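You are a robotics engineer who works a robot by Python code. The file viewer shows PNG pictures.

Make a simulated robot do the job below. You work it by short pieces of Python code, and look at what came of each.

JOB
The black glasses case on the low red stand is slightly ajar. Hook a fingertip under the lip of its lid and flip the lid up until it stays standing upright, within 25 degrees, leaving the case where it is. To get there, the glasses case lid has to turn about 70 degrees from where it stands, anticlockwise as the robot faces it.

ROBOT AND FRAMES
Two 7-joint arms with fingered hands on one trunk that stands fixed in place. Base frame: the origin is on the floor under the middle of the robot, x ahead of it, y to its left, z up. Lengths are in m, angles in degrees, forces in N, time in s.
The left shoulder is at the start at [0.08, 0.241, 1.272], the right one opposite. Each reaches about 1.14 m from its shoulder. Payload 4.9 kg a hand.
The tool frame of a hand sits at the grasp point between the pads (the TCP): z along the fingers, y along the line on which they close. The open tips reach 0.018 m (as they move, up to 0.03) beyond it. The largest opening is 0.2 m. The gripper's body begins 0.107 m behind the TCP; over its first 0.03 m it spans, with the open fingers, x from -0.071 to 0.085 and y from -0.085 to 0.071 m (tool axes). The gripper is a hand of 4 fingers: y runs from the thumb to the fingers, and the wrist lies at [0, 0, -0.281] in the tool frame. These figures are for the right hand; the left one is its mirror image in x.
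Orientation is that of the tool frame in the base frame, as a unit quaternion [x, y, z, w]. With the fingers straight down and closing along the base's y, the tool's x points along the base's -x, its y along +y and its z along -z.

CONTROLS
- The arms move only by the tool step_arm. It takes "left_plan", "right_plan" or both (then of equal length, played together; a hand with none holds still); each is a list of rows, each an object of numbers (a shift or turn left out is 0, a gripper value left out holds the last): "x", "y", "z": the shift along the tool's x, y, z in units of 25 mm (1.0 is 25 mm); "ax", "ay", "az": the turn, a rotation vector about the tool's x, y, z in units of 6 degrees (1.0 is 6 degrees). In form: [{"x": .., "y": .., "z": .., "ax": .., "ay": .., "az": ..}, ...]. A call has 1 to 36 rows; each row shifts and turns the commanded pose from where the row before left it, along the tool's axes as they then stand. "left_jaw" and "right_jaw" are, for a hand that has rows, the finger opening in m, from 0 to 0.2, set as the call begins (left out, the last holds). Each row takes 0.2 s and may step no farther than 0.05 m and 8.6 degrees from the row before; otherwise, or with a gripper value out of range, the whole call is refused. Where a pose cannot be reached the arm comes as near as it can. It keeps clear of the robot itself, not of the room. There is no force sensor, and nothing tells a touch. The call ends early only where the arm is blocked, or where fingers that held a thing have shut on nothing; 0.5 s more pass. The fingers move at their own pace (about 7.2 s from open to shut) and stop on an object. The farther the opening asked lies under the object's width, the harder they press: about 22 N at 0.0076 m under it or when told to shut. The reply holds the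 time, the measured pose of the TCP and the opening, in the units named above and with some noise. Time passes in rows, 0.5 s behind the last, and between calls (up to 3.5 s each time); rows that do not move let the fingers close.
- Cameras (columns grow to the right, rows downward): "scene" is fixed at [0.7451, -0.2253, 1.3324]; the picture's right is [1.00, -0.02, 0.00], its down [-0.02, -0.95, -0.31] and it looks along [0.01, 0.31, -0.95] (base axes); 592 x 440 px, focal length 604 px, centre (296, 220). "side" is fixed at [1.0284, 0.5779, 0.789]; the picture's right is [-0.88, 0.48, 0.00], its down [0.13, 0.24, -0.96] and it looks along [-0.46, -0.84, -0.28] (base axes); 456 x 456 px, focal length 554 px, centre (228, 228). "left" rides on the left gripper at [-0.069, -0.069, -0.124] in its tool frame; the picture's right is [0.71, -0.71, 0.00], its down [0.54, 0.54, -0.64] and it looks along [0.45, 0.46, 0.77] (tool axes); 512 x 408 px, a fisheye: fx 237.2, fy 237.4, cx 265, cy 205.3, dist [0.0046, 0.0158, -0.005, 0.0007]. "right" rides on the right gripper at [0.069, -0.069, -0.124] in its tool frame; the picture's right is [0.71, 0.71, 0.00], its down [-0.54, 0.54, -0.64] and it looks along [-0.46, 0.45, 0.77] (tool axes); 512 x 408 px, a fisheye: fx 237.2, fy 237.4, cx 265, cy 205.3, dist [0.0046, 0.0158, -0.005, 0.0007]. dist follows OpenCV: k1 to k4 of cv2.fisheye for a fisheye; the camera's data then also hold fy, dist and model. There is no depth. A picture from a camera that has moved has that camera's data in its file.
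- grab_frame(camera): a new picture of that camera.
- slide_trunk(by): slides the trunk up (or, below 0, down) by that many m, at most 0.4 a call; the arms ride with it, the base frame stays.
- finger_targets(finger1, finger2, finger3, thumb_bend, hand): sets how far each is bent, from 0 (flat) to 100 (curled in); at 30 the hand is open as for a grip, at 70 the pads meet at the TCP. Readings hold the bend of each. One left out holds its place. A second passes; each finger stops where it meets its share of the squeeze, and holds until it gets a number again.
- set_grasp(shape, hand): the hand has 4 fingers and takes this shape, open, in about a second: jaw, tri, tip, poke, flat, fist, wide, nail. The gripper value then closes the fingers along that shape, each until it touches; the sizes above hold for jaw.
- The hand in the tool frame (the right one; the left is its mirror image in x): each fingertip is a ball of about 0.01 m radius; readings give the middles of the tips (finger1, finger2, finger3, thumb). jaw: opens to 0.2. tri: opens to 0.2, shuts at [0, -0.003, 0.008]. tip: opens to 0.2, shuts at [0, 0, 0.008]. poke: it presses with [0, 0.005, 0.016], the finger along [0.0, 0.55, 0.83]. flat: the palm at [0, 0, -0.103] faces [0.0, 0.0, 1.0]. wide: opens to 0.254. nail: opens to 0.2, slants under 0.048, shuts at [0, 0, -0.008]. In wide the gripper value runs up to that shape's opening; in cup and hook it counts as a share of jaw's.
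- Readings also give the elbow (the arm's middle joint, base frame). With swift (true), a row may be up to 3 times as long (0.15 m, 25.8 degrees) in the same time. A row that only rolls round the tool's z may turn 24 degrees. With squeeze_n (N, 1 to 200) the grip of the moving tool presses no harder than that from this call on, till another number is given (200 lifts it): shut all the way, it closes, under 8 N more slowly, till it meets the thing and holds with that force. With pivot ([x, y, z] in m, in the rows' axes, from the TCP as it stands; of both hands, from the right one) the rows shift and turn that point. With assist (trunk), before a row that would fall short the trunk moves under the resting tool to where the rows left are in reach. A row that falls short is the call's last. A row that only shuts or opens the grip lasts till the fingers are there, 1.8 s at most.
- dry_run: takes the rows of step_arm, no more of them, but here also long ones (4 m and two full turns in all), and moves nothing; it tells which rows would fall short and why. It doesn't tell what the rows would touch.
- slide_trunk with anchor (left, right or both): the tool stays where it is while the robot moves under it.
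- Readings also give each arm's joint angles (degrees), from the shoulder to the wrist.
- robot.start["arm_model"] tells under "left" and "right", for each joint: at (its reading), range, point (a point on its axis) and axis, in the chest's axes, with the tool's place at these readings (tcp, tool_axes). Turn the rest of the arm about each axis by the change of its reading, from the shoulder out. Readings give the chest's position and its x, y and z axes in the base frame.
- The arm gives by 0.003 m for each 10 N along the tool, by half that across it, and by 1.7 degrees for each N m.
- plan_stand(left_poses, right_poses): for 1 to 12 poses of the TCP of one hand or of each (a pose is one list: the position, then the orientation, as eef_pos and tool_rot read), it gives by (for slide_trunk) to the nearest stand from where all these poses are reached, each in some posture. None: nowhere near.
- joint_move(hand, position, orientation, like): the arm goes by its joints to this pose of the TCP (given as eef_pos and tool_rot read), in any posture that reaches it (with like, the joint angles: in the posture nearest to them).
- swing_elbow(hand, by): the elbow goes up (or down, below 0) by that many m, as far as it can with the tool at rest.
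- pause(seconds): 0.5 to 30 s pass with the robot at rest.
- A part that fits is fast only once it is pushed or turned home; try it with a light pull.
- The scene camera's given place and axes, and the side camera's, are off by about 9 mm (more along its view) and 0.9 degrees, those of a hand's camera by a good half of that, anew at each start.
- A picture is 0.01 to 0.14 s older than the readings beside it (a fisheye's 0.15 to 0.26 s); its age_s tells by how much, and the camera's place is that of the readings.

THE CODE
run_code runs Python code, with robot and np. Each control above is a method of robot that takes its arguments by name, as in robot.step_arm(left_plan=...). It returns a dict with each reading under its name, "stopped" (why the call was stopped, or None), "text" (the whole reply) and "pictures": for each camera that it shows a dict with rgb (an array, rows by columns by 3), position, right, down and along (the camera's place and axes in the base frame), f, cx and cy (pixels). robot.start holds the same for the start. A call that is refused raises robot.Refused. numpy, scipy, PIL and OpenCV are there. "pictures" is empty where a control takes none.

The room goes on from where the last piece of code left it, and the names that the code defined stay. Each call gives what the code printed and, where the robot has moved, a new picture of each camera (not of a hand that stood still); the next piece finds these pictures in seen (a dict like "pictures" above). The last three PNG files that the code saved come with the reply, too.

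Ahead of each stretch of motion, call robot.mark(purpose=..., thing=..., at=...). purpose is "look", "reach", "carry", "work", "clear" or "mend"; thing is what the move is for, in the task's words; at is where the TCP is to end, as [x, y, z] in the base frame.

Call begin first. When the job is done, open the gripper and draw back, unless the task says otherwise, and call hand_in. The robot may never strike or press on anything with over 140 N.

Request:
begin()

```text
The code runs in /workdir/runs/start0.
clock: 0.0
left_eef_pos: [0.5664, 0.1535, 0.6888]
left_tool_rot: [0.0, 1.0, 0.0, -0.002]
left_opening: 0.2
left_shape: jaw
left_bend: [30.0, 30.0, 30.0, 30.0]
left_fingertips: [[-0.1107, 0.0001, 0.0065], [-0.0004, 0.1098, 0.0079], [0.11, 0.0001, 0.0075], [-0.0001, -0.1097, 0.0079]]
left_joint angles: [-8.3, 7.6, -2.0, 107.5, 0.3, -114.9, 100.4]
left_elbow: [0.1807, 0.2237, 0.836]
right_eef_pos: [0.594, -0.3323, 0.6603]
right_tool_rot: [0.0, 1.0, 0.0, -0.001]
right_opening: 0.1999
right_shape: jaw
right_bend: [30.0, 30.0, 30.0, 30.0]
right_fingertips: [[0.1085, 0.0005, 0.0082], [-0.0008, 0.1088, 0.0075], [-0.1091, -0.0002, 0.0076], [-0.0006, -0.11, 0.0079]]
right_joint angles: [6.6, 9.9, 3.9, 100.6, -0.7, -110.4, -100.7]
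right_elbow: [0.1958, -0.2584, 0.8374]
trunk travel left (down, up): [-0.29, 0.55]
chest position: [0.0044, -0.0003, 1.2715]
chest axes: [[1.0, -0.0002, -0.0033], [0.0002, 1.0, 0.0005], [0.0033, -0.0005, 1.0]]
at 0 s; pictures: scene, right, left, side
```

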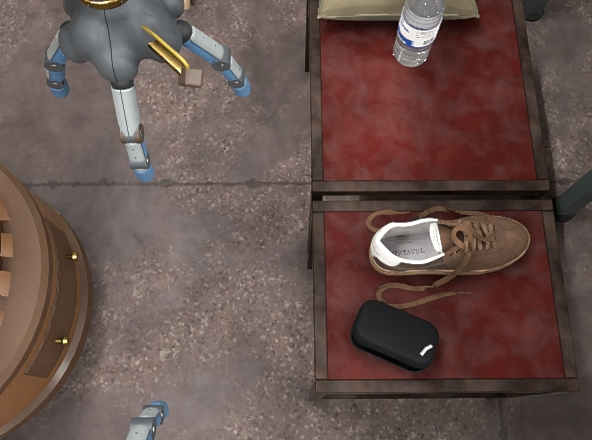

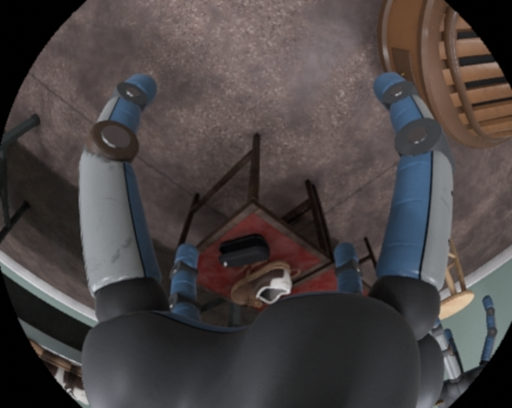

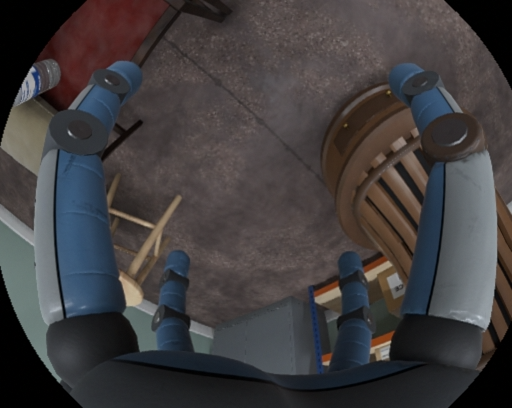

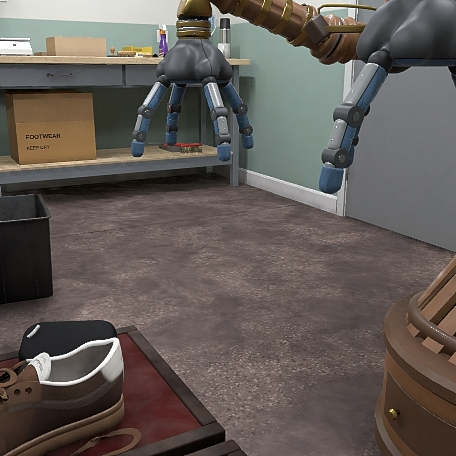

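```python
from PIL import Image
import cv2
P=robot.start['pictures']
for k,v in P.items():
    print(k,{a:(np.round(b,4).tolist() if not isinstance(b,str) else b) for a,b in v.items() if a!='rgb'})
def crop(p,box,s,name,gamma=1.0):
    im=p['rgb'] if isinstance(p,dict) else p
    im=(255*(im/255.)**gamma).astype(np.uint8)
    Image.fromarray(im).crop(box).resize(((box[2]-box[0])*s,(box[3]-box[1])*s),Image.BICUBIC).save(name)
crop(P['scene'],(330,270,470,400),7,'a.png',0.5)
crop(P['right'],(190,190,320,320),7,'b.png',0.5)
crop(P['side'],(0,290,160,400),6,'c.png',0.5)
print(robot.start.keys())
print(robot.start['arm_model'])
```

```text
scene {'position': [0.7451, -0.2253, 1.3324], 'right': [0.9998, -0.0183, 0.0], 'down': [-0.0174, -0.9493, -0.3138], 'along': [0.0058, 0.3138, -0.9495], 'f': 604.4, 'cx': 296.0, 'cy': 220.0, 'age_s': 0.055}
right {'position': [0.5252, -0.4026, 0.7846], 'right': [-0.7071, 0.7071, 0.0011], 'down': [0.5421, 0.5411, 0.6429], 'along': [0.454, 0.4552, -0.7659], 'f': 237.2, 'cx': 265.0, 'cy': 205.3, 'fy': 237.4, 'dist': [0.0046, 0.0158, -0.005, 0.0007], 'model': 'fisheye', 'age_s': 0.158}
left {'position': [0.634, 0.0864, 0.8126], 'right': [-0.707, -0.7072, 0.0001], 'down': [-0.5408, 0.5407, 0.6444], 'along': [-0.4559, 0.4555, -0.7647], 'f': 237.2, 'cx': 265.0, 'cy': 205.3, 'fy': 237.4, 'dist': [0.0046, 0.0158, -0.005, 0.0007], 'model': 'fisheye', 'age_s': 0.206}
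side {'position': [1.0284, 0.5779, 0.789], 'right': [-0.8758, 0.4828, 0.0], 'down': [0.1332, 0.2416, -0.9612], 'along': [-0.464, -0.8418, -0.2759], 'f': 553.8, 'cx': 228.0, 'cy': 228.0, 'age_s': 0.101}
dict_keys(['stopped', 'text', 'clock', 'left_eef_pos', 'left_tool_rot', 'left_opening', 'left_shape', 'left_bend', 'left_fingertips', 'left_joint angles', 'left_elbow', 'right_eef_pos', 'right_tool_rot', 'right_opening', 'right_shape', 'right_bend', 'right_fingertips', 'right_joint angles', 'right_elbow', 'trunk travel left (down, up)', 'chest position', 'chest axes', 'pictures', 'arm_model'])
{'left': {'at': [-8.3, 7.56, -2.01, 107.49, 0.26, -114.91, 100.39], 'range': [[-107.0, 107.0], [-66.0, 124.0], [-147.0, 147.0], [2.0, 147.0], [-164.0, 164.0], [-115.0, 115.0], [-172.0, 172.0]], 'point': [[0.0754, 0.2416, 0.1106], [0.0757, 0.2415, 0.0003], [0.0936, 0.2389, -0.1326], [0.1758, 0.2255, -0.4373], [0.3107, 0.2009, -0.4184], [0.5604, 0.155, -0.2987], [0.5608, 0.1549, -0.3687]], 'axis': [[-0.0033, 0.0005, 1.0], [-0.1444, -0.9895, 0.0], [-0.1335, 0.0195, 0.9909], [-0.1787, -0.9839, -0.0047], [-0.8896, 0.1636, -0.4264], [-0.1806, -0.9836, -0.0006], [-0.0058, 0.0004, 1.0]], 'slides': [False, False, False, False, False, False, False], 'tcp': [0.562, 0.1549, -0.5794], 'tool_axes': [[-1.0, 0.0002, -0.0058], [0.0002, 1.0, -0.0004], [0.0058, -0.0004, -1.0]]}, 'right': {'at': [6.6, 9.95, 3.93, 100.6, -0.69, -110.4, -100.7], 'range': [[-107.0, 107.0], [-66.0, 124.0], [-147.0, 147.0], [2.0, 147.0], [-164.0, 164.0], [-115.0, 115.0], [-172.0, 172.0]], 'point': [[0.0754, -0.2403, 0.1108], [0.0757, -0.2403, 0.0005], [0.0992, -0.2431, -0.1316], [0.194, -0.2569, -0.4324], [0.3299, -0.2821, -0.4244], [0.5879, -0.3309, -0.3251], [0.5883, -0.331, -0.3951]], 'axis': [[0.0033, -0.0005, -1.0], [-0.1149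, -0.9934, 0.0001], [0.1749, -0.0203, -0.9844], [-0.1816, -0.9833, -0.012], [0.919, -0.174, 0.3538], [-0.1858, -0.9826, -0.0006], [0.0056, -0.0004, -1.0]], 'slides': [False, False, False, False, False, False, False], 'tcp': [0.5894, -0.3311, -0.6058], 'tool_axes': [[-1.0, 0.0001, -0.0056], [0.0001, 1.0, -0.0004], [0.0056, -0.0004, -1.0]]}}
at 0 s; pictures: a.png, b.png, c.png
```

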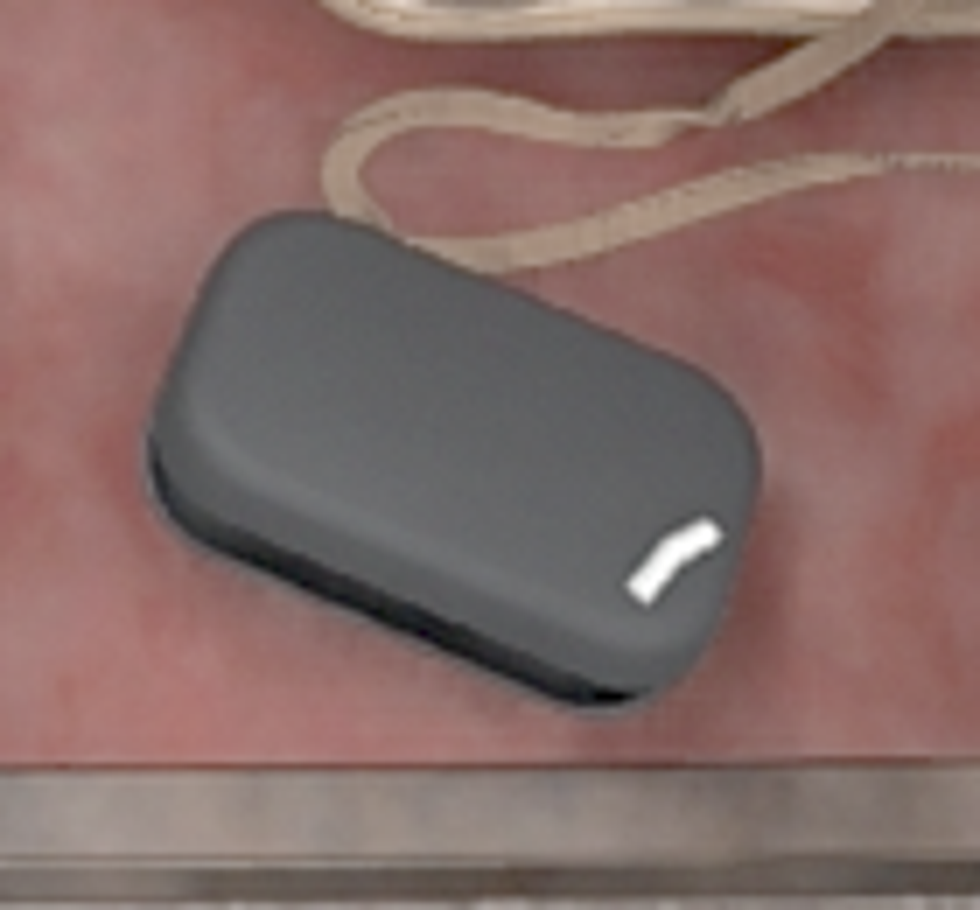

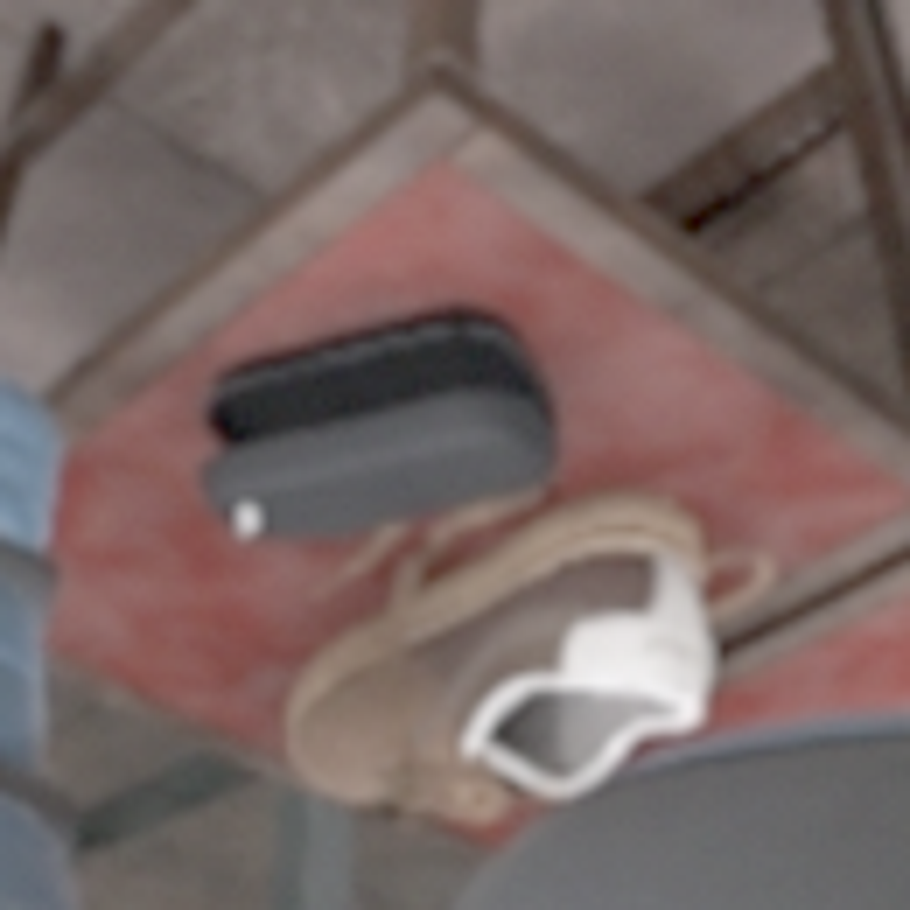

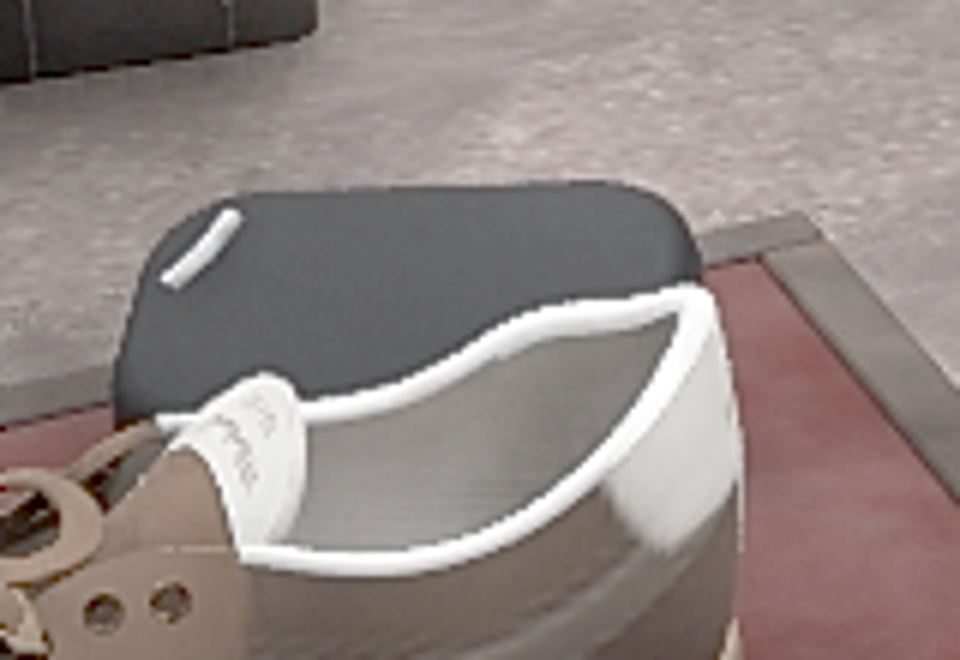

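```python
from scipy.spatial.transform import Rotation as R
from scipy.optimize import least_squares
def ray(p,u,v):
    if p.get('model')=='fisheye':
        K=np.array([[p['f'],0,p['cx']],[0,p['fy'],p['cy']],[0,0,1.]])
        x,y=cv2.fisheye.undistortPoints(np.array([[[u,v]]],float),K,np.array(p['dist']))[0,0]
    else:
        x,y=(u-p['cx'])/p['f'],(v-p['cy'])/p['f']
    d=np.array(p['right'])*x+np.array(p['down'])*y+np.array(p['along'])
    return np.array(p['position']),d/np.linalg.norm(d)
def proj(p,X):
    X=np.atleast_2d(X)-np.array(p['position'])
    x,y,z=X@np.array(p['right']),X@np.array(p['down']),X@np.array(p['along'])
    if p.get('model')=='fisheye':
        r=np.hypot(x,y);th=np.arctan2(r,z);k=p['dist']
        td=th*(1+k[0]*th**2+k[1]*th**4+k[2]*th**6+k[3]*th**8)
        return np.c_[p['cx']+p['f']*td*x/r,p['cy']+p['fy']*td*y/r]
    return np.c_[p['cx']+p['f']*x/z,p['cy']+p['f']*y/z]
def tri(obs):
    A=np.zeros((3,3));b=np.zeros(3)
    for p,u,v in obs:
        o,d=ray(p,u,v);M=np.eye(3)-np.outer(d,d);A+=M;b+=M@o
    X=np.linalg.solve(A,b)
    return np.round(X,4),[np.round(proj(p,X)[0]-[u,v],1).tolist() for p,u,v in obs]
def onz(p,u,v,z):
    o,d=ray(p,u,v);return np.round(o+d*(z-o[2])/d[2],4)
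S=lambda x,y:(P['scene'],330+x/7,270+y/7)
Rr=lambda x,y:(P['right'],190+x/7,190+y/7)
D=lambda x,y:(P['side'],x/6,290+y/6)
print('logo',tri([S(672,558),Rr(247,520),D(205,250)]))
print('logo',tri([S(638,595),D(233,213)]))
print('logo',tri([S(713,528),D(168,283)]))
print('corner in',tri([(P['scene'],328,379),Rr(443,160),D(760,257)]))
print('corner out',tri([(P['scene'],315,393),Rr(438,90),D(798,212)]))
crop(P['scene'],(300,180,592,420),4,'a.png',0.7)
crop(P['side'],(0,290,256,456),4,'c.png',0.7)
```

```text
logo (array([ 0.9308, -0.1354,  0.4489]), [[-1.9, 1.7], [-0.4, 1.7], [-0.0, 2.3]])
logo (array([ 0.9237, -0.1411,  0.4573]), [[-0.5, -0.1], [-0.6, -0.0]])
logo (array([ 0.9411, -0.1271,  0.4506]), [[-0.8, -0.2], [-1.0, -0.0]])
corner in (array([ 0.7919, -0.1717,  0.3978]), [[-1.4, 2.4], [0.0, 1.9], [0.3, 1.8]])
corner out (array([ 0.773 , -0.192 ,  0.3972]), [[-0.7, 2.8], [-0.1, 2.1], [1.3, 1.8]])
at 0 s; pictures: a.png, c.png
```

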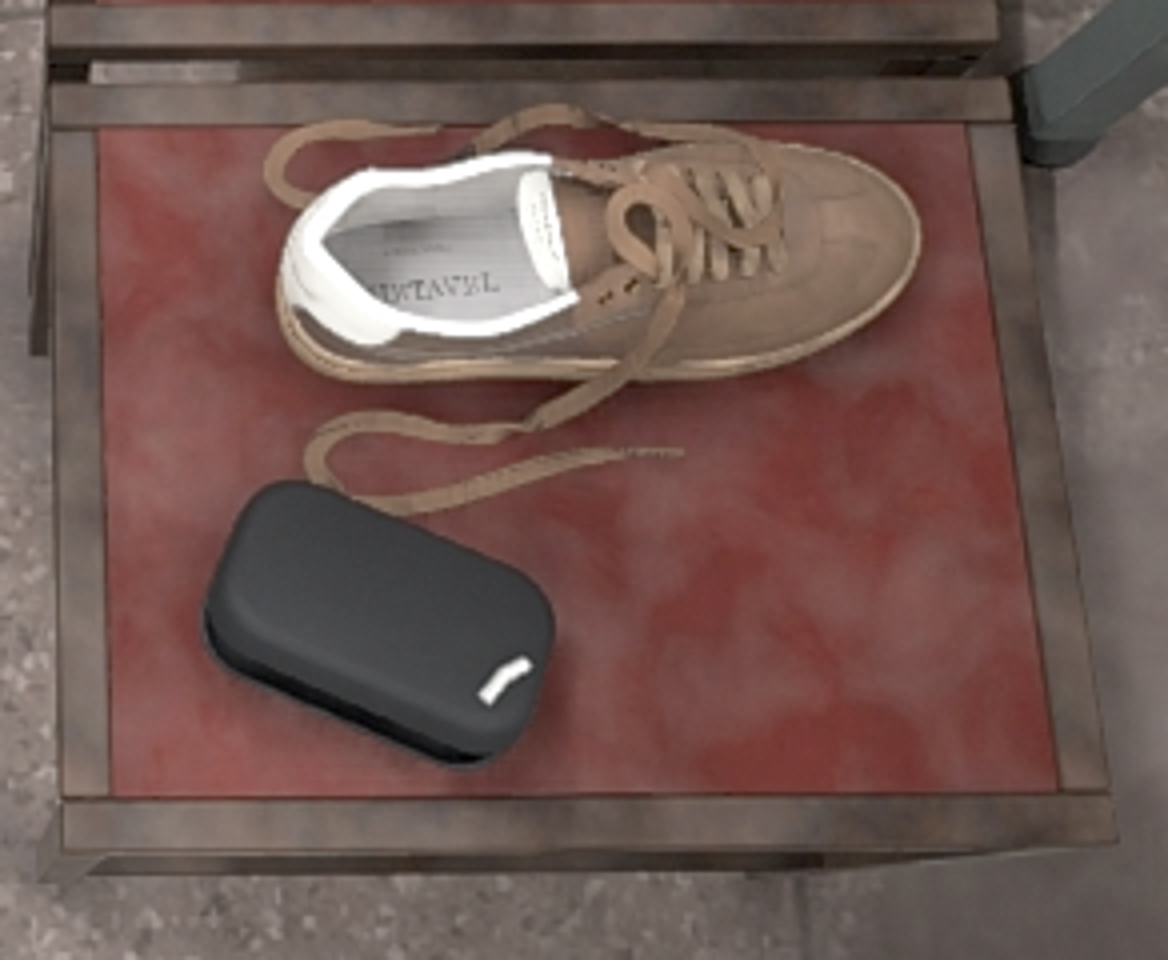

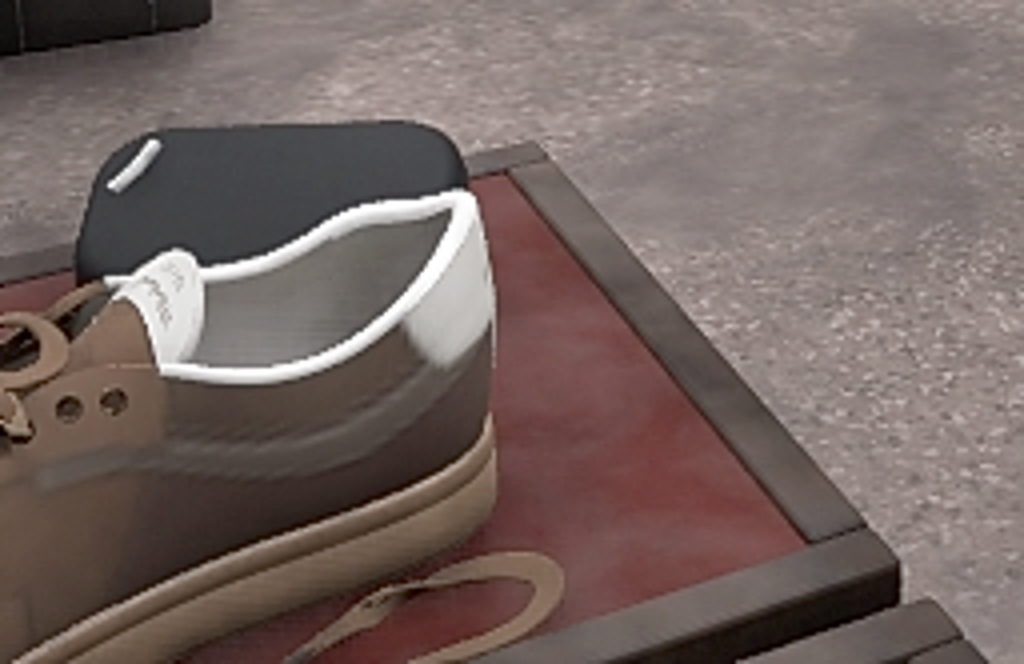

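```python
for nm,pt,z in [('rim a',S(210,553),0.415),('rim b',S(555,706),0.415),('lip a',S(215,525),0.44),('lip b',S(560,677),0.44),('back a',S(380,228),0.425),('back b',S(680,360),0.425),('left',S(185,340),0.435),('right',S(735,590),0.435)]:
    print(nm,onz(*pt,z))
print(tri([(P['scene'],300+97/4,180+128/4),(P['side'],808/4,290+541/4)]))
for pt in [Rr(270,445),Rr(440,392)]:
    print([onz(*pt,z) for z in (0.43,0.44,0.45)])
for pt in [Rr(260,375),Rr(430,325)]:
    print([onz(*pt,z) for z in (0.40,0.41,0.42)])
def orient(yaw,pitch):
    a,p=np.radians([yaw,pitch]);n=np.array([np.sin(a),np.cos(a),0]);u=np.array([0,0,1.])
    z=n*np.cos(p)-u*np.sin(p);y=n*np.sin(p)+u*np.cos(p)
    return R.from_matrix(np.c_[np.cross(y,z),y,z])
for pitch in (40,45,50,55):
    q=orient(25,pitch).as_quat().tolist()
    poses=[[0.83,-0.22,0.46]+q,[0.87,-0.135,0.425]+q,[0.89,-0.09,0.49]+q,[0.9,-0.07,0.49]+q]
    print(pitch,robot.plan_stand(right_poses=poses)['text'])
```

```text
rim a [ 0.8425 -0.1267  0.415 ]
rim b [ 0.9137 -0.1598  0.415 ]
lip a [ 0.8412 -0.1237  0.44  ]
lip b [ 0.9105 -0.1558  0.44  ]
back a [ 0.8818 -0.0594  0.425 ]
back b [ 0.9441 -0.089   0.425 ]
left [ 0.8374 -0.0844  0.435 ]
right [ 0.9493 -0.1384  0.435 ]
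(array([0.7961, 0.0943, 0.4051]), [[-0.4, -0.2], [-0.8, 0.1]])
[array([ 0.9051, -0.1466,  0.43  ]), array([ 0.8944, -0.1538,  0.44  ]), array([ 0.8837, -0.161 ,  0.45  ])]
[array([ 0.8418, -0.125 ,  0.43  ]), array([ 0.8329, -0.1329,  0.44  ]), array([ 0.824 , -0.1407,  0.45  ])]
[array([ 0.9081, -0.1528,  0.4   ]), array([ 0.8981, -0.1593,  0.41  ]), array([ 0.8882, -0.1658,  0.42  ])]
[array([ 0.845 , -0.1282,  0.4   ]), array([ 0.8367, -0.1354,  0.41  ]), array([ 0.8283, -0.1425,  0.42  ])]
40 by: None
45 by: None
50 by: None
55 by: None
at 0 s; pictures: scene, side
```

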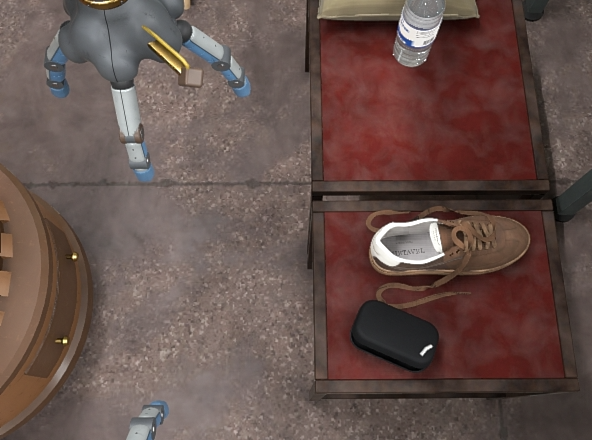

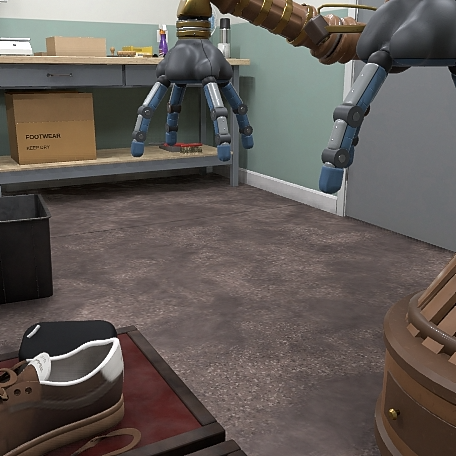

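```python
M=robot.start['arm_model']['right']
CP=np.array(robot.start['chest position']);CA=np.array(robot.start['chest axes']).T
def fk(q,dz=0,full=False):
    T=np.eye(4);pts=[]
    for i in range(7):
        a=np.array(M['axis'][i]);a/=np.linalg.norm(a);p=np.array(M['point'][i])
        pts.append(CP+[0,0,dz]+CA@(T[:3,:3]@p+T[:3,3]))
        r=R.from_rotvec(a*np.radians(q[i]-M['at'][i])).as_matrix()
        G=np.eye(4);G[:3,:3]=r;G[:3,3]=p-r@p;T=T@G
    pos=CP+[0,0,dz]+CA@(T[:3,:3]@np.array(M['tcp'])+T[:3,3]);rot=CA@T[:3,:3]@np.array(M['tool_axes']).T
    return (pos,R.from_matrix(rot),np.array(pts)) if full else (pos,R.from_matrix(rot))
lo,hi=np.array(M['range']).T
def ik(pos,rot,dz,q0=None):
    q0=np.array(M['at'] if q0 is None else q0,float)
    def f(q):
        p,r=fk(q,dz);return np.r_[(p-pos)*1000,np.degrees((r*rot.inv()).as_rotvec())*2,(q-q0)*0.003]
    s=least_squares(f,np.clip(q0,lo+.1,hi-.1),bounds=(lo,hi));return np.round(s.x,1),round(float(np.linalg.norm(s.fun[:6])),2)
print(fk(M['at'])[0])
for dz in (-0.15,-0.2,-0.25,-0.29):
  for yaw,pitch in ((25,45),(40,45)):
    print(dz,yaw,pitch,ik(np.array([0.875,-0.135,0.425]),orient(yaw,pitch),dz))
for yaw in (25,35,45,60):
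  for pitch in (30,45):
    q=orient(yaw,pitch).as_quat().tolist()
    print(yaw,pitch,[robot.plan_stand(right_poses=[p+q])['text'] for p in ([0.83,-0.22,0.46],[0.875,-0.135,0.425],[0.9,-0.07,0.49])])
```

```text
[ 0.59173464 -0.33121498  0.66358943]
-0.15 25 45 (array([   3.4,   50. ,   20.6,   11. ,   34.7,  -56.5, -101.3]), 3.38)
-0.15 40 45 (array([ -6.7,  34.9,  25.9,  41.3,  31.5, -58.2, -80.8]), 0.0)
-0.2 25 45 (array([ -2.7,  42. ,  25.4,  35.9,  29.6, -71. , -91.6]), 0.0)
-0.2 40 45 (array([ -8. ,  31.8,  23.5,  53.6,  30.8, -64.9, -73.3]), 0.0)
-0.25 25 45 (array([ -4.6,  39. ,  23.9,  48.5,  30.1, -78.2, -85. ]), 0.0)
-0.25 40 45 (array([ -8.6,  30.6,  22.1,  62.5,  29.8, -70.7, -67.7]), 0.0)
-0.29 25 45 (array([ -5.5,  38.2,  23.3,  55.6,  30.2, -82.9, -80.9]), 0.0)
-0.29 40 45 (array([ -9. ,  30.4,  21.5,  68.2,  29. , -75.1, -64.1]), 0.0)
25 30 ['by: None', 'by: None', 'by: None']
25 45 ['by: -0.2', 'by: None', 'by: None']
35 30 ['by: -0.2', 'by: None', 'by: -0.2']
35 45 ['by: -0.2', 'by: -0.2', 'by: -0.2']
45 30 ['by: -0.2', 'by: -0.2', 'by: -0.2']
45 45 ['by: -0.2', 'by: -0.2', 'by: -0.2']
60 30 ['by: -0.2', 'by: -0.2', 'by: -0.2']
60 45 ['by: -0.2', 'by: -0.2', 'by: -0.2']
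at 0 s; pictures: scene, side
```

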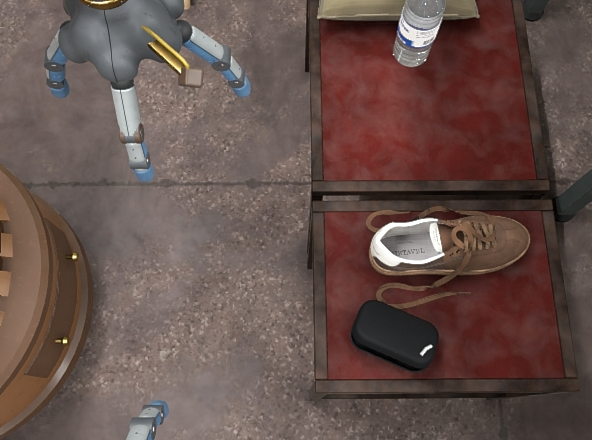

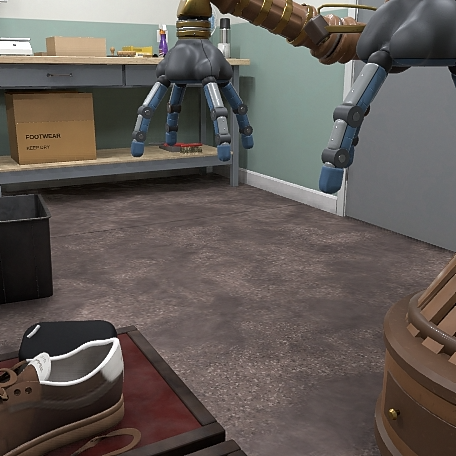

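```python
robot.mark(purpose="reach",thing="lip of the glasses case lid",at=[0.594,-0.332,0.43])
r=robot.set_grasp(shape='poke',hand='right')
r=robot.slide_trunk(by=-0.23);print(r['text'])
```

```text
clock: 5.0
left_eef_pos: [0.5664, 0.1538, 0.4579]
left_tool_rot: [0.0, 1.0, 0.001, -0.002]
left_opening: 0.2
left_shape: jaw
left_bend: [30.0, 30.0, 30.0, 30.0]
left_fingertips: [[-0.1107, 0.0001, 0.0065], [-0.0004, 0.1098, 0.0079], [0.11, 0.0001, 0.0075], [-0.0001, -0.1097, 0.0079]]
left_joint angles: [-7.8, 7.6, -2.6, 107.4, 0.3, -114.9, 100.5]
left_elbow: [0.1784, 0.2253, 0.6059]
right_eef_pos: [0.5927, -0.3312, 0.4319]
right_tool_rot: [0.0, 1.0, 0.001, -0.001]
right_opening: 0.0
right_shape: poke
right_bend: [75.0, 75.0, 75.0, 81.0]
right_fingertips: [[0.0343, 0.0002, -0.0395], [-0.0002, 0.034, -0.0391], [-0.0344, -0.0005, -0.0384], [-0.0001, 0.0, 0.0081]]
right_joint angles: [6.5, 10.0, 3.9, 100.5, -0.7, -110.4, -100.7]
right_elbow: [0.1951, -0.2597, 0.6082]
trunk travel left (down, up): [-0.06, 0.78]
chest position: [0.0031, -0.0007, 1.0413]
chest axes: [[1.0, 0.0, -0.0033], [0.0, 1.0, 0.0004], [0.0033, -0.0004, 1.0]]
at 5 s; pictures: scene, right, left, side
```

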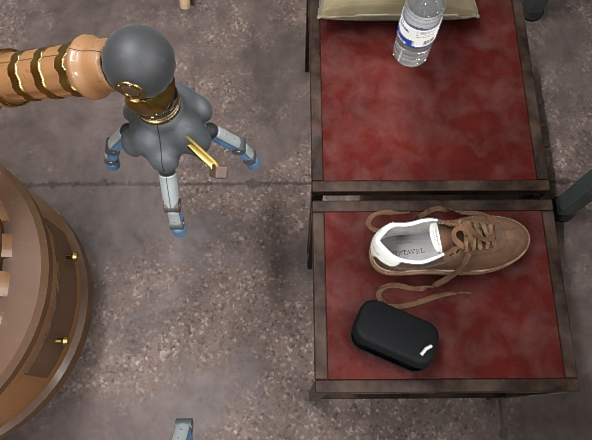

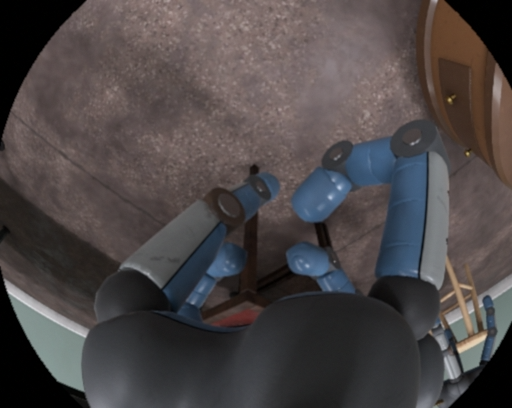

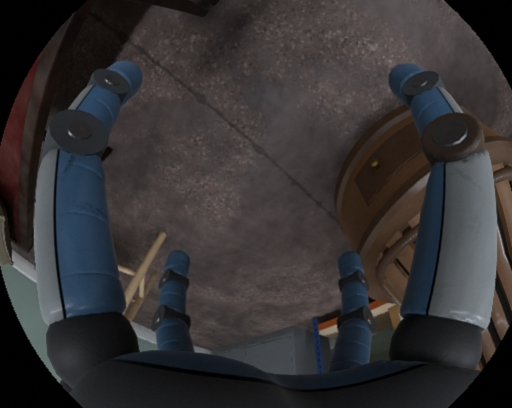

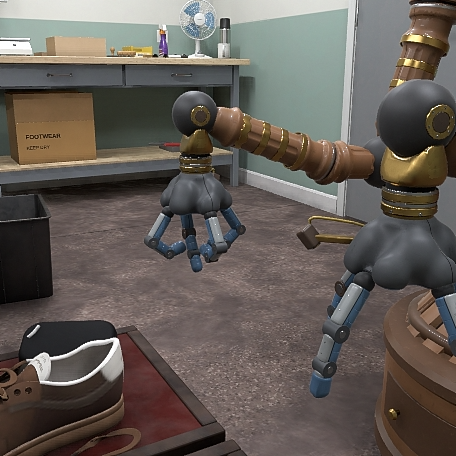

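```python
P1=dict(seen)
cmd=[np.array([0.5933,-0.3317,0.4311]),R.from_quat([0,1,0.0005,-0.001])]
def rows_for(poses,start=None):
    p,r=start or cmd;out=[]
    for p2,r2 in poses:
        d=r.inv().apply(p2-p)/0.025;a=np.degrees((r.inv()*r2).as_rotvec())/6
        out.append(dict(zip(['x','y','z','ax','ay','az'],map(float,np.r_[d,a]))));p,r=p2,r2
    return out
def go(poses,**k):
    res=robot.step_arm(right_plan=rows_for(poses),**k)
    cmd[0],cmd[1]=poses[-1]
    print('stopped',res['stopped'],'cmd',np.round(cmd[0],4),'meas',res['right_eef_pos'],'rot err',np.round(np.degrees((R.from_quat(res['right_tool_rot'])*cmd[1].inv()).as_rotvec()),2))
    print(res['right_joint angles'],res['right_fingertips'],res['right_shape'])
    return res
def bez(ctrl,r1,n):
    p0,r0=cmd;C=[p0]+[np.array(c,float) for c in ctrl];rv=(r0.inv()*r1).as_rotvec();out=[]
    for i in range(1,n+1):
        t=i/n;s=0.35*t+0.65*(3*t*t-2*t**3);c=C
        while len(c)>1:c=[(1-s)*a+s*b for a,b in zip(c,c[1:])]
        out.append((c[0],r0*R.from_rotvec(rv*s)))
    return out
n=np.array([np.sin(np.radians(25)),np.cos(np.radians(25)),0]);up=np.array([0,0,1.])
R1=orient(28,40)
tip_pre=np.array([0.873,-0.140,0.435])-0.06*n
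tcp_pre=tip_pre-R1.apply([0,0,0.008]);print(tcp_pre)
path=bez([[0.70,-0.33,0.45],tcp_pre-0.08*n+0.015*up,tcp_pre],R1,14)
print(robot.dry_run(right_plan=rows_for(path))['text'])
for p,r_ in path[5:]:print(np.round(p,3),np.round(p+r_.apply([0.069,-0.069,-0.124]),3),np.round(p+r_.apply([0.103,0,-0.06]),3))
crop(seen['side'],(130,150,270,290),7,'a.png',0.8)
```

```text
[ 0.84476582 -0.19978948  0.4401423 ]
every row is in reach
right fingertips at the last pose, as now bent (base frame): [[0.801, -0.21, 0.467], [0.841, -0.206, 0.493], [0.861, -0.242, 0.467], [0.848, -0.194, 0.437]]
[ 0.72  -0.305  0.447] [ 0.627 -0.396  0.536] [ 0.612 -0.304  0.498]
[ 0.746 -0.292  0.448] [ 0.647 -0.386  0.528] [ 0.638 -0.291  0.497]
[ 0.771 -0.278  0.449] [ 0.666 -0.373  0.519] [ 0.661 -0.276  0.496]
[ 0.793 -0.263  0.449] [ 0.683 -0.359  0.509] [ 0.682 -0.26   0.493]
[ 0.81  -0.247  0.447] [ 0.696 -0.342  0.498] [ 0.699 -0.243  0.49 ]
[ 0.824 -0.232  0.446] [ 0.706 -0.326  0.488] [ 0.713 -0.226  0.487]
[ 0.834 -0.218  0.444] [ 0.712 -0.311  0.479] [ 0.722 -0.212  0.484]
[ 0.841 -0.207  0.442] [ 0.716 -0.299  0.472] [ 0.729 -0.2    0.481]
[ 0.845 -0.2    0.44 ] [ 0.718 -0.29   0.467] [ 0.732 -0.192  0.479]
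at 5 s; pictures: scene, side, a.png
```

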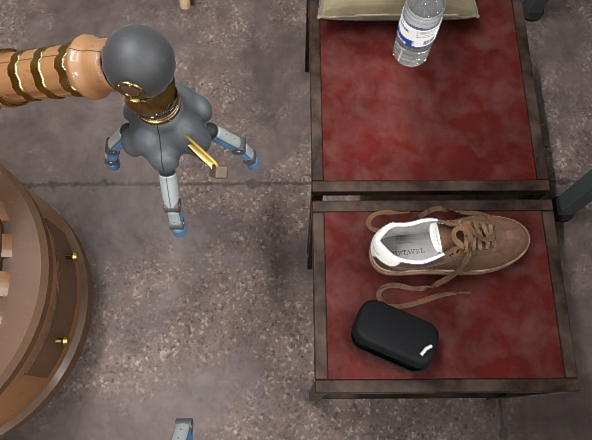

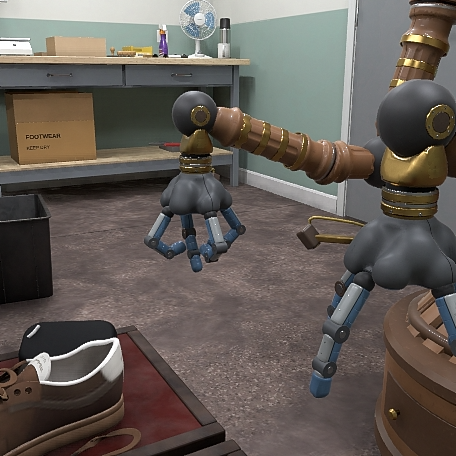

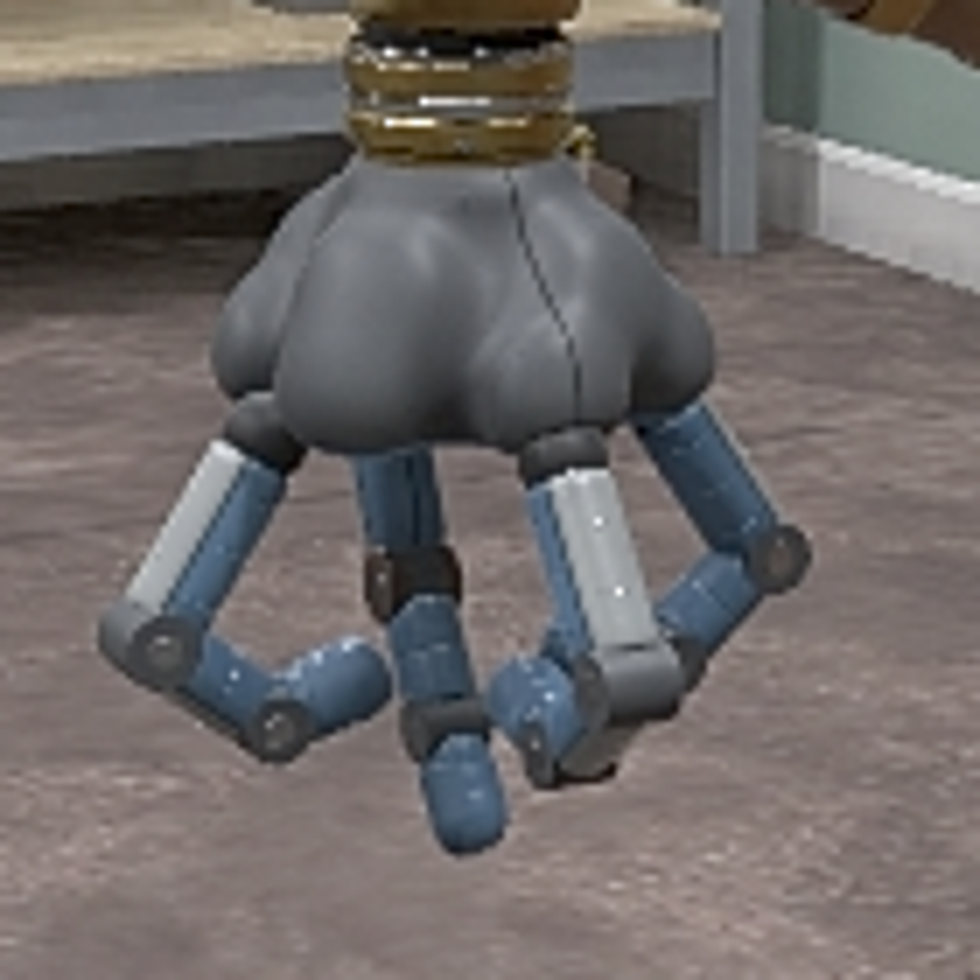

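```python
R1=orient(26,37)
TIP=np.array([0,0,0.008])
tcp_pre=tip_pre-R1.apply(TIP)
path=bez([[0.70,-0.33,0.45],tcp_pre-0.08*n+0.015*up,tcp_pre],R1,14)
ext=[(tcp_pre+0.07*n-0.015*up,R1),(tcp_pre+0.10*n+0.045*up,R1),(tcp_pre+0.14*n+0.055*up,R1)]
t=robot.dry_run(right_plan=rows_for(path+ext))['text'];print(t)
for p,r_ in ext:print(ik(p,r_,-0.23))
if t.startswith('every row'):
    robot.mark(purpose="reach",thing="lip of the glasses case lid",at=tcp_pre.tolist())
    r2=go(path)
```

```text
every row is in reach
right fingertips at the last pose, as now bent (base frame): [[0.859, -0.086, 0.52], [0.899, -0.082, 0.547], [0.921, -0.116, 0.52], [0.907, -0.067, 0.492]]
(array([ -3.2,  39.3,  28.6,  41.6,  36.5, -74.6, -93.7]), 0.0)
(array([ -6.7,  38.6,  26.8,  51.4,  36.5, -78.6, -85.1]), 0.0)
(array([ -8.9,  41.2,  26.9,  48.2,  35.4, -75.8, -83.7]), 0.0)
stopped None cmd [ 0.8448 -0.2001  0.4398] meas [0.8451, -0.1996, 0.4421] rot err [-0.08 -0.01 -0.11]
[2.4, 33.1, 22.0, 53.8, 41.5, -82.0, -90.5] [[0.0343, 0.0002, -0.0395], [-0.0002, 0.034, -0.0391], [-0.0344, -0.0005, -0.0384], [-0.0001, 0.0, 0.0081]] poke
at 9 s; pictures: scene, right, side
```

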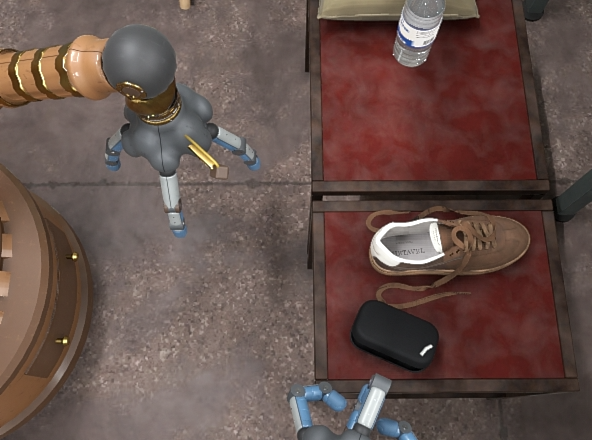

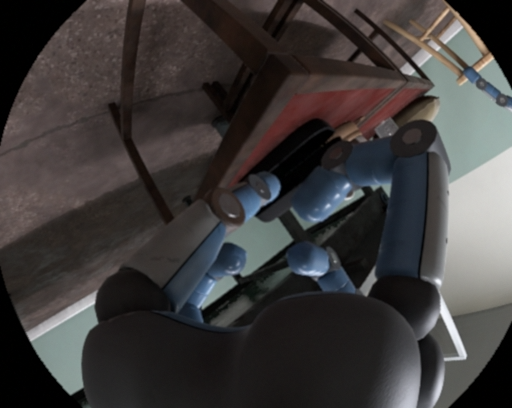

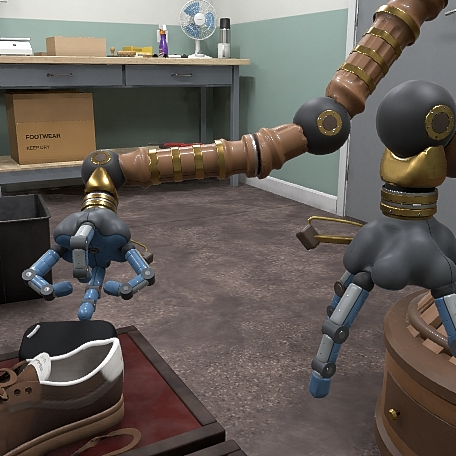

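```python
def avg(cam,N=10):
    rs=[robot.grab_frame(camera=cam) for _ in range(N)]
    ps=[x['pictures'][cam] for x in rs];o=dict(ps[0])
    for k in ('rgb','position','right','down','along'):o[k]=np.mean([np.array(p[k],float) for p in ps],0)
    print(cam,np.round(o['position'],4),np.std([p['position'] for p in ps],0))
    return o
P2={c:avg(c) for c in ('right','scene','side')}
def virt(p,target,f=1500,W=1000,H=700,gamma=0.45):
    o=np.array(p['position']);a=np.array(target)-o;a/=np.linalg.norm(a);rr=np.cross(a,up);rr/=np.linalg.norm(rr);dd=np.cross(a,rr)
    u,v=np.meshgrid(np.arange(W),np.arange(H));X=o+a+np.outer((u.ravel()-W/2)/f,rr)+np.outer((v.ravel()-H/2)/f,dd)
    m=proj(p,X).astype(np.float32).reshape(H,W,2)
    im=cv2.remap(np.array(p['rgb'],np.float32),m[...,0],m[...,1],cv2.INTER_CUBIC).clip(0,255)
    im=(255*(im/255)**gamma).astype(np.uint8)
    return dict(rgb=im,position=o,right=rr,down=dd,along=a,f=f,cx=W/2,cy=H/2)
C0=[0.885,-0.125,0.425]
V2=virt(P2['right'],C0,f=1100);Image.fromarray(V2['rgb']).save('a.png')
crop(P2['scene'],(280,280,460,440),6,'b.png',0.5)
crop(P2['side'],(0,230,170,390),6,'c.png',0.5)
tipm=np.array(r2['right_eef_pos'])+R.from_quat(r2['right_tool_rot']).apply(r2['right_fingertips'])
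print(tipm);print(proj(V2,tipm));print((proj(P2['scene'],tipm)-[280,280]+.5)*6);print((proj(P2['side'],tipm)-[0,230]+.5)*6)
```

```text
right [ 0.7201 -0.2963  0.4612] [1.11022302e-16 0.00000000e+00 5.55111512e-17]
scene [ 0.7451 -0.2253  1.3324] [0. 0. 0.]
side [1.0284 0.5779 0.789 ] [2.22044605e-16 1.11022302e-16 1.11022302e-16]
[[ 0.80046577 -0.2126902   0.46604186]
 [ 0.84053259 -0.20928121  0.49279776]
 [ 0.86235734 -0.24251407  0.46487578]
 [ 0.84803751 -0.19384218  0.43721752]]
[[ 499.16344704  135.23812629]
 [ 707.85271106  -68.97275282]
 [1030.0083405   152.29770198]
 [ 641.36210971  344.94376634]]
[[340.75238417 778.56441866]
 [528.68609058 756.96332109]
 [619.49235078 911.7208168 ]
 [530.32403529 693.49870463]]
[[667.83837154 334.94898525]
 [509.80546491 268.7292488 ]
 [399.17523401 344.64070126]
 [512.14466866 501.81046382]]
at 9 s; pictures: a.png, b.png, c.png
```

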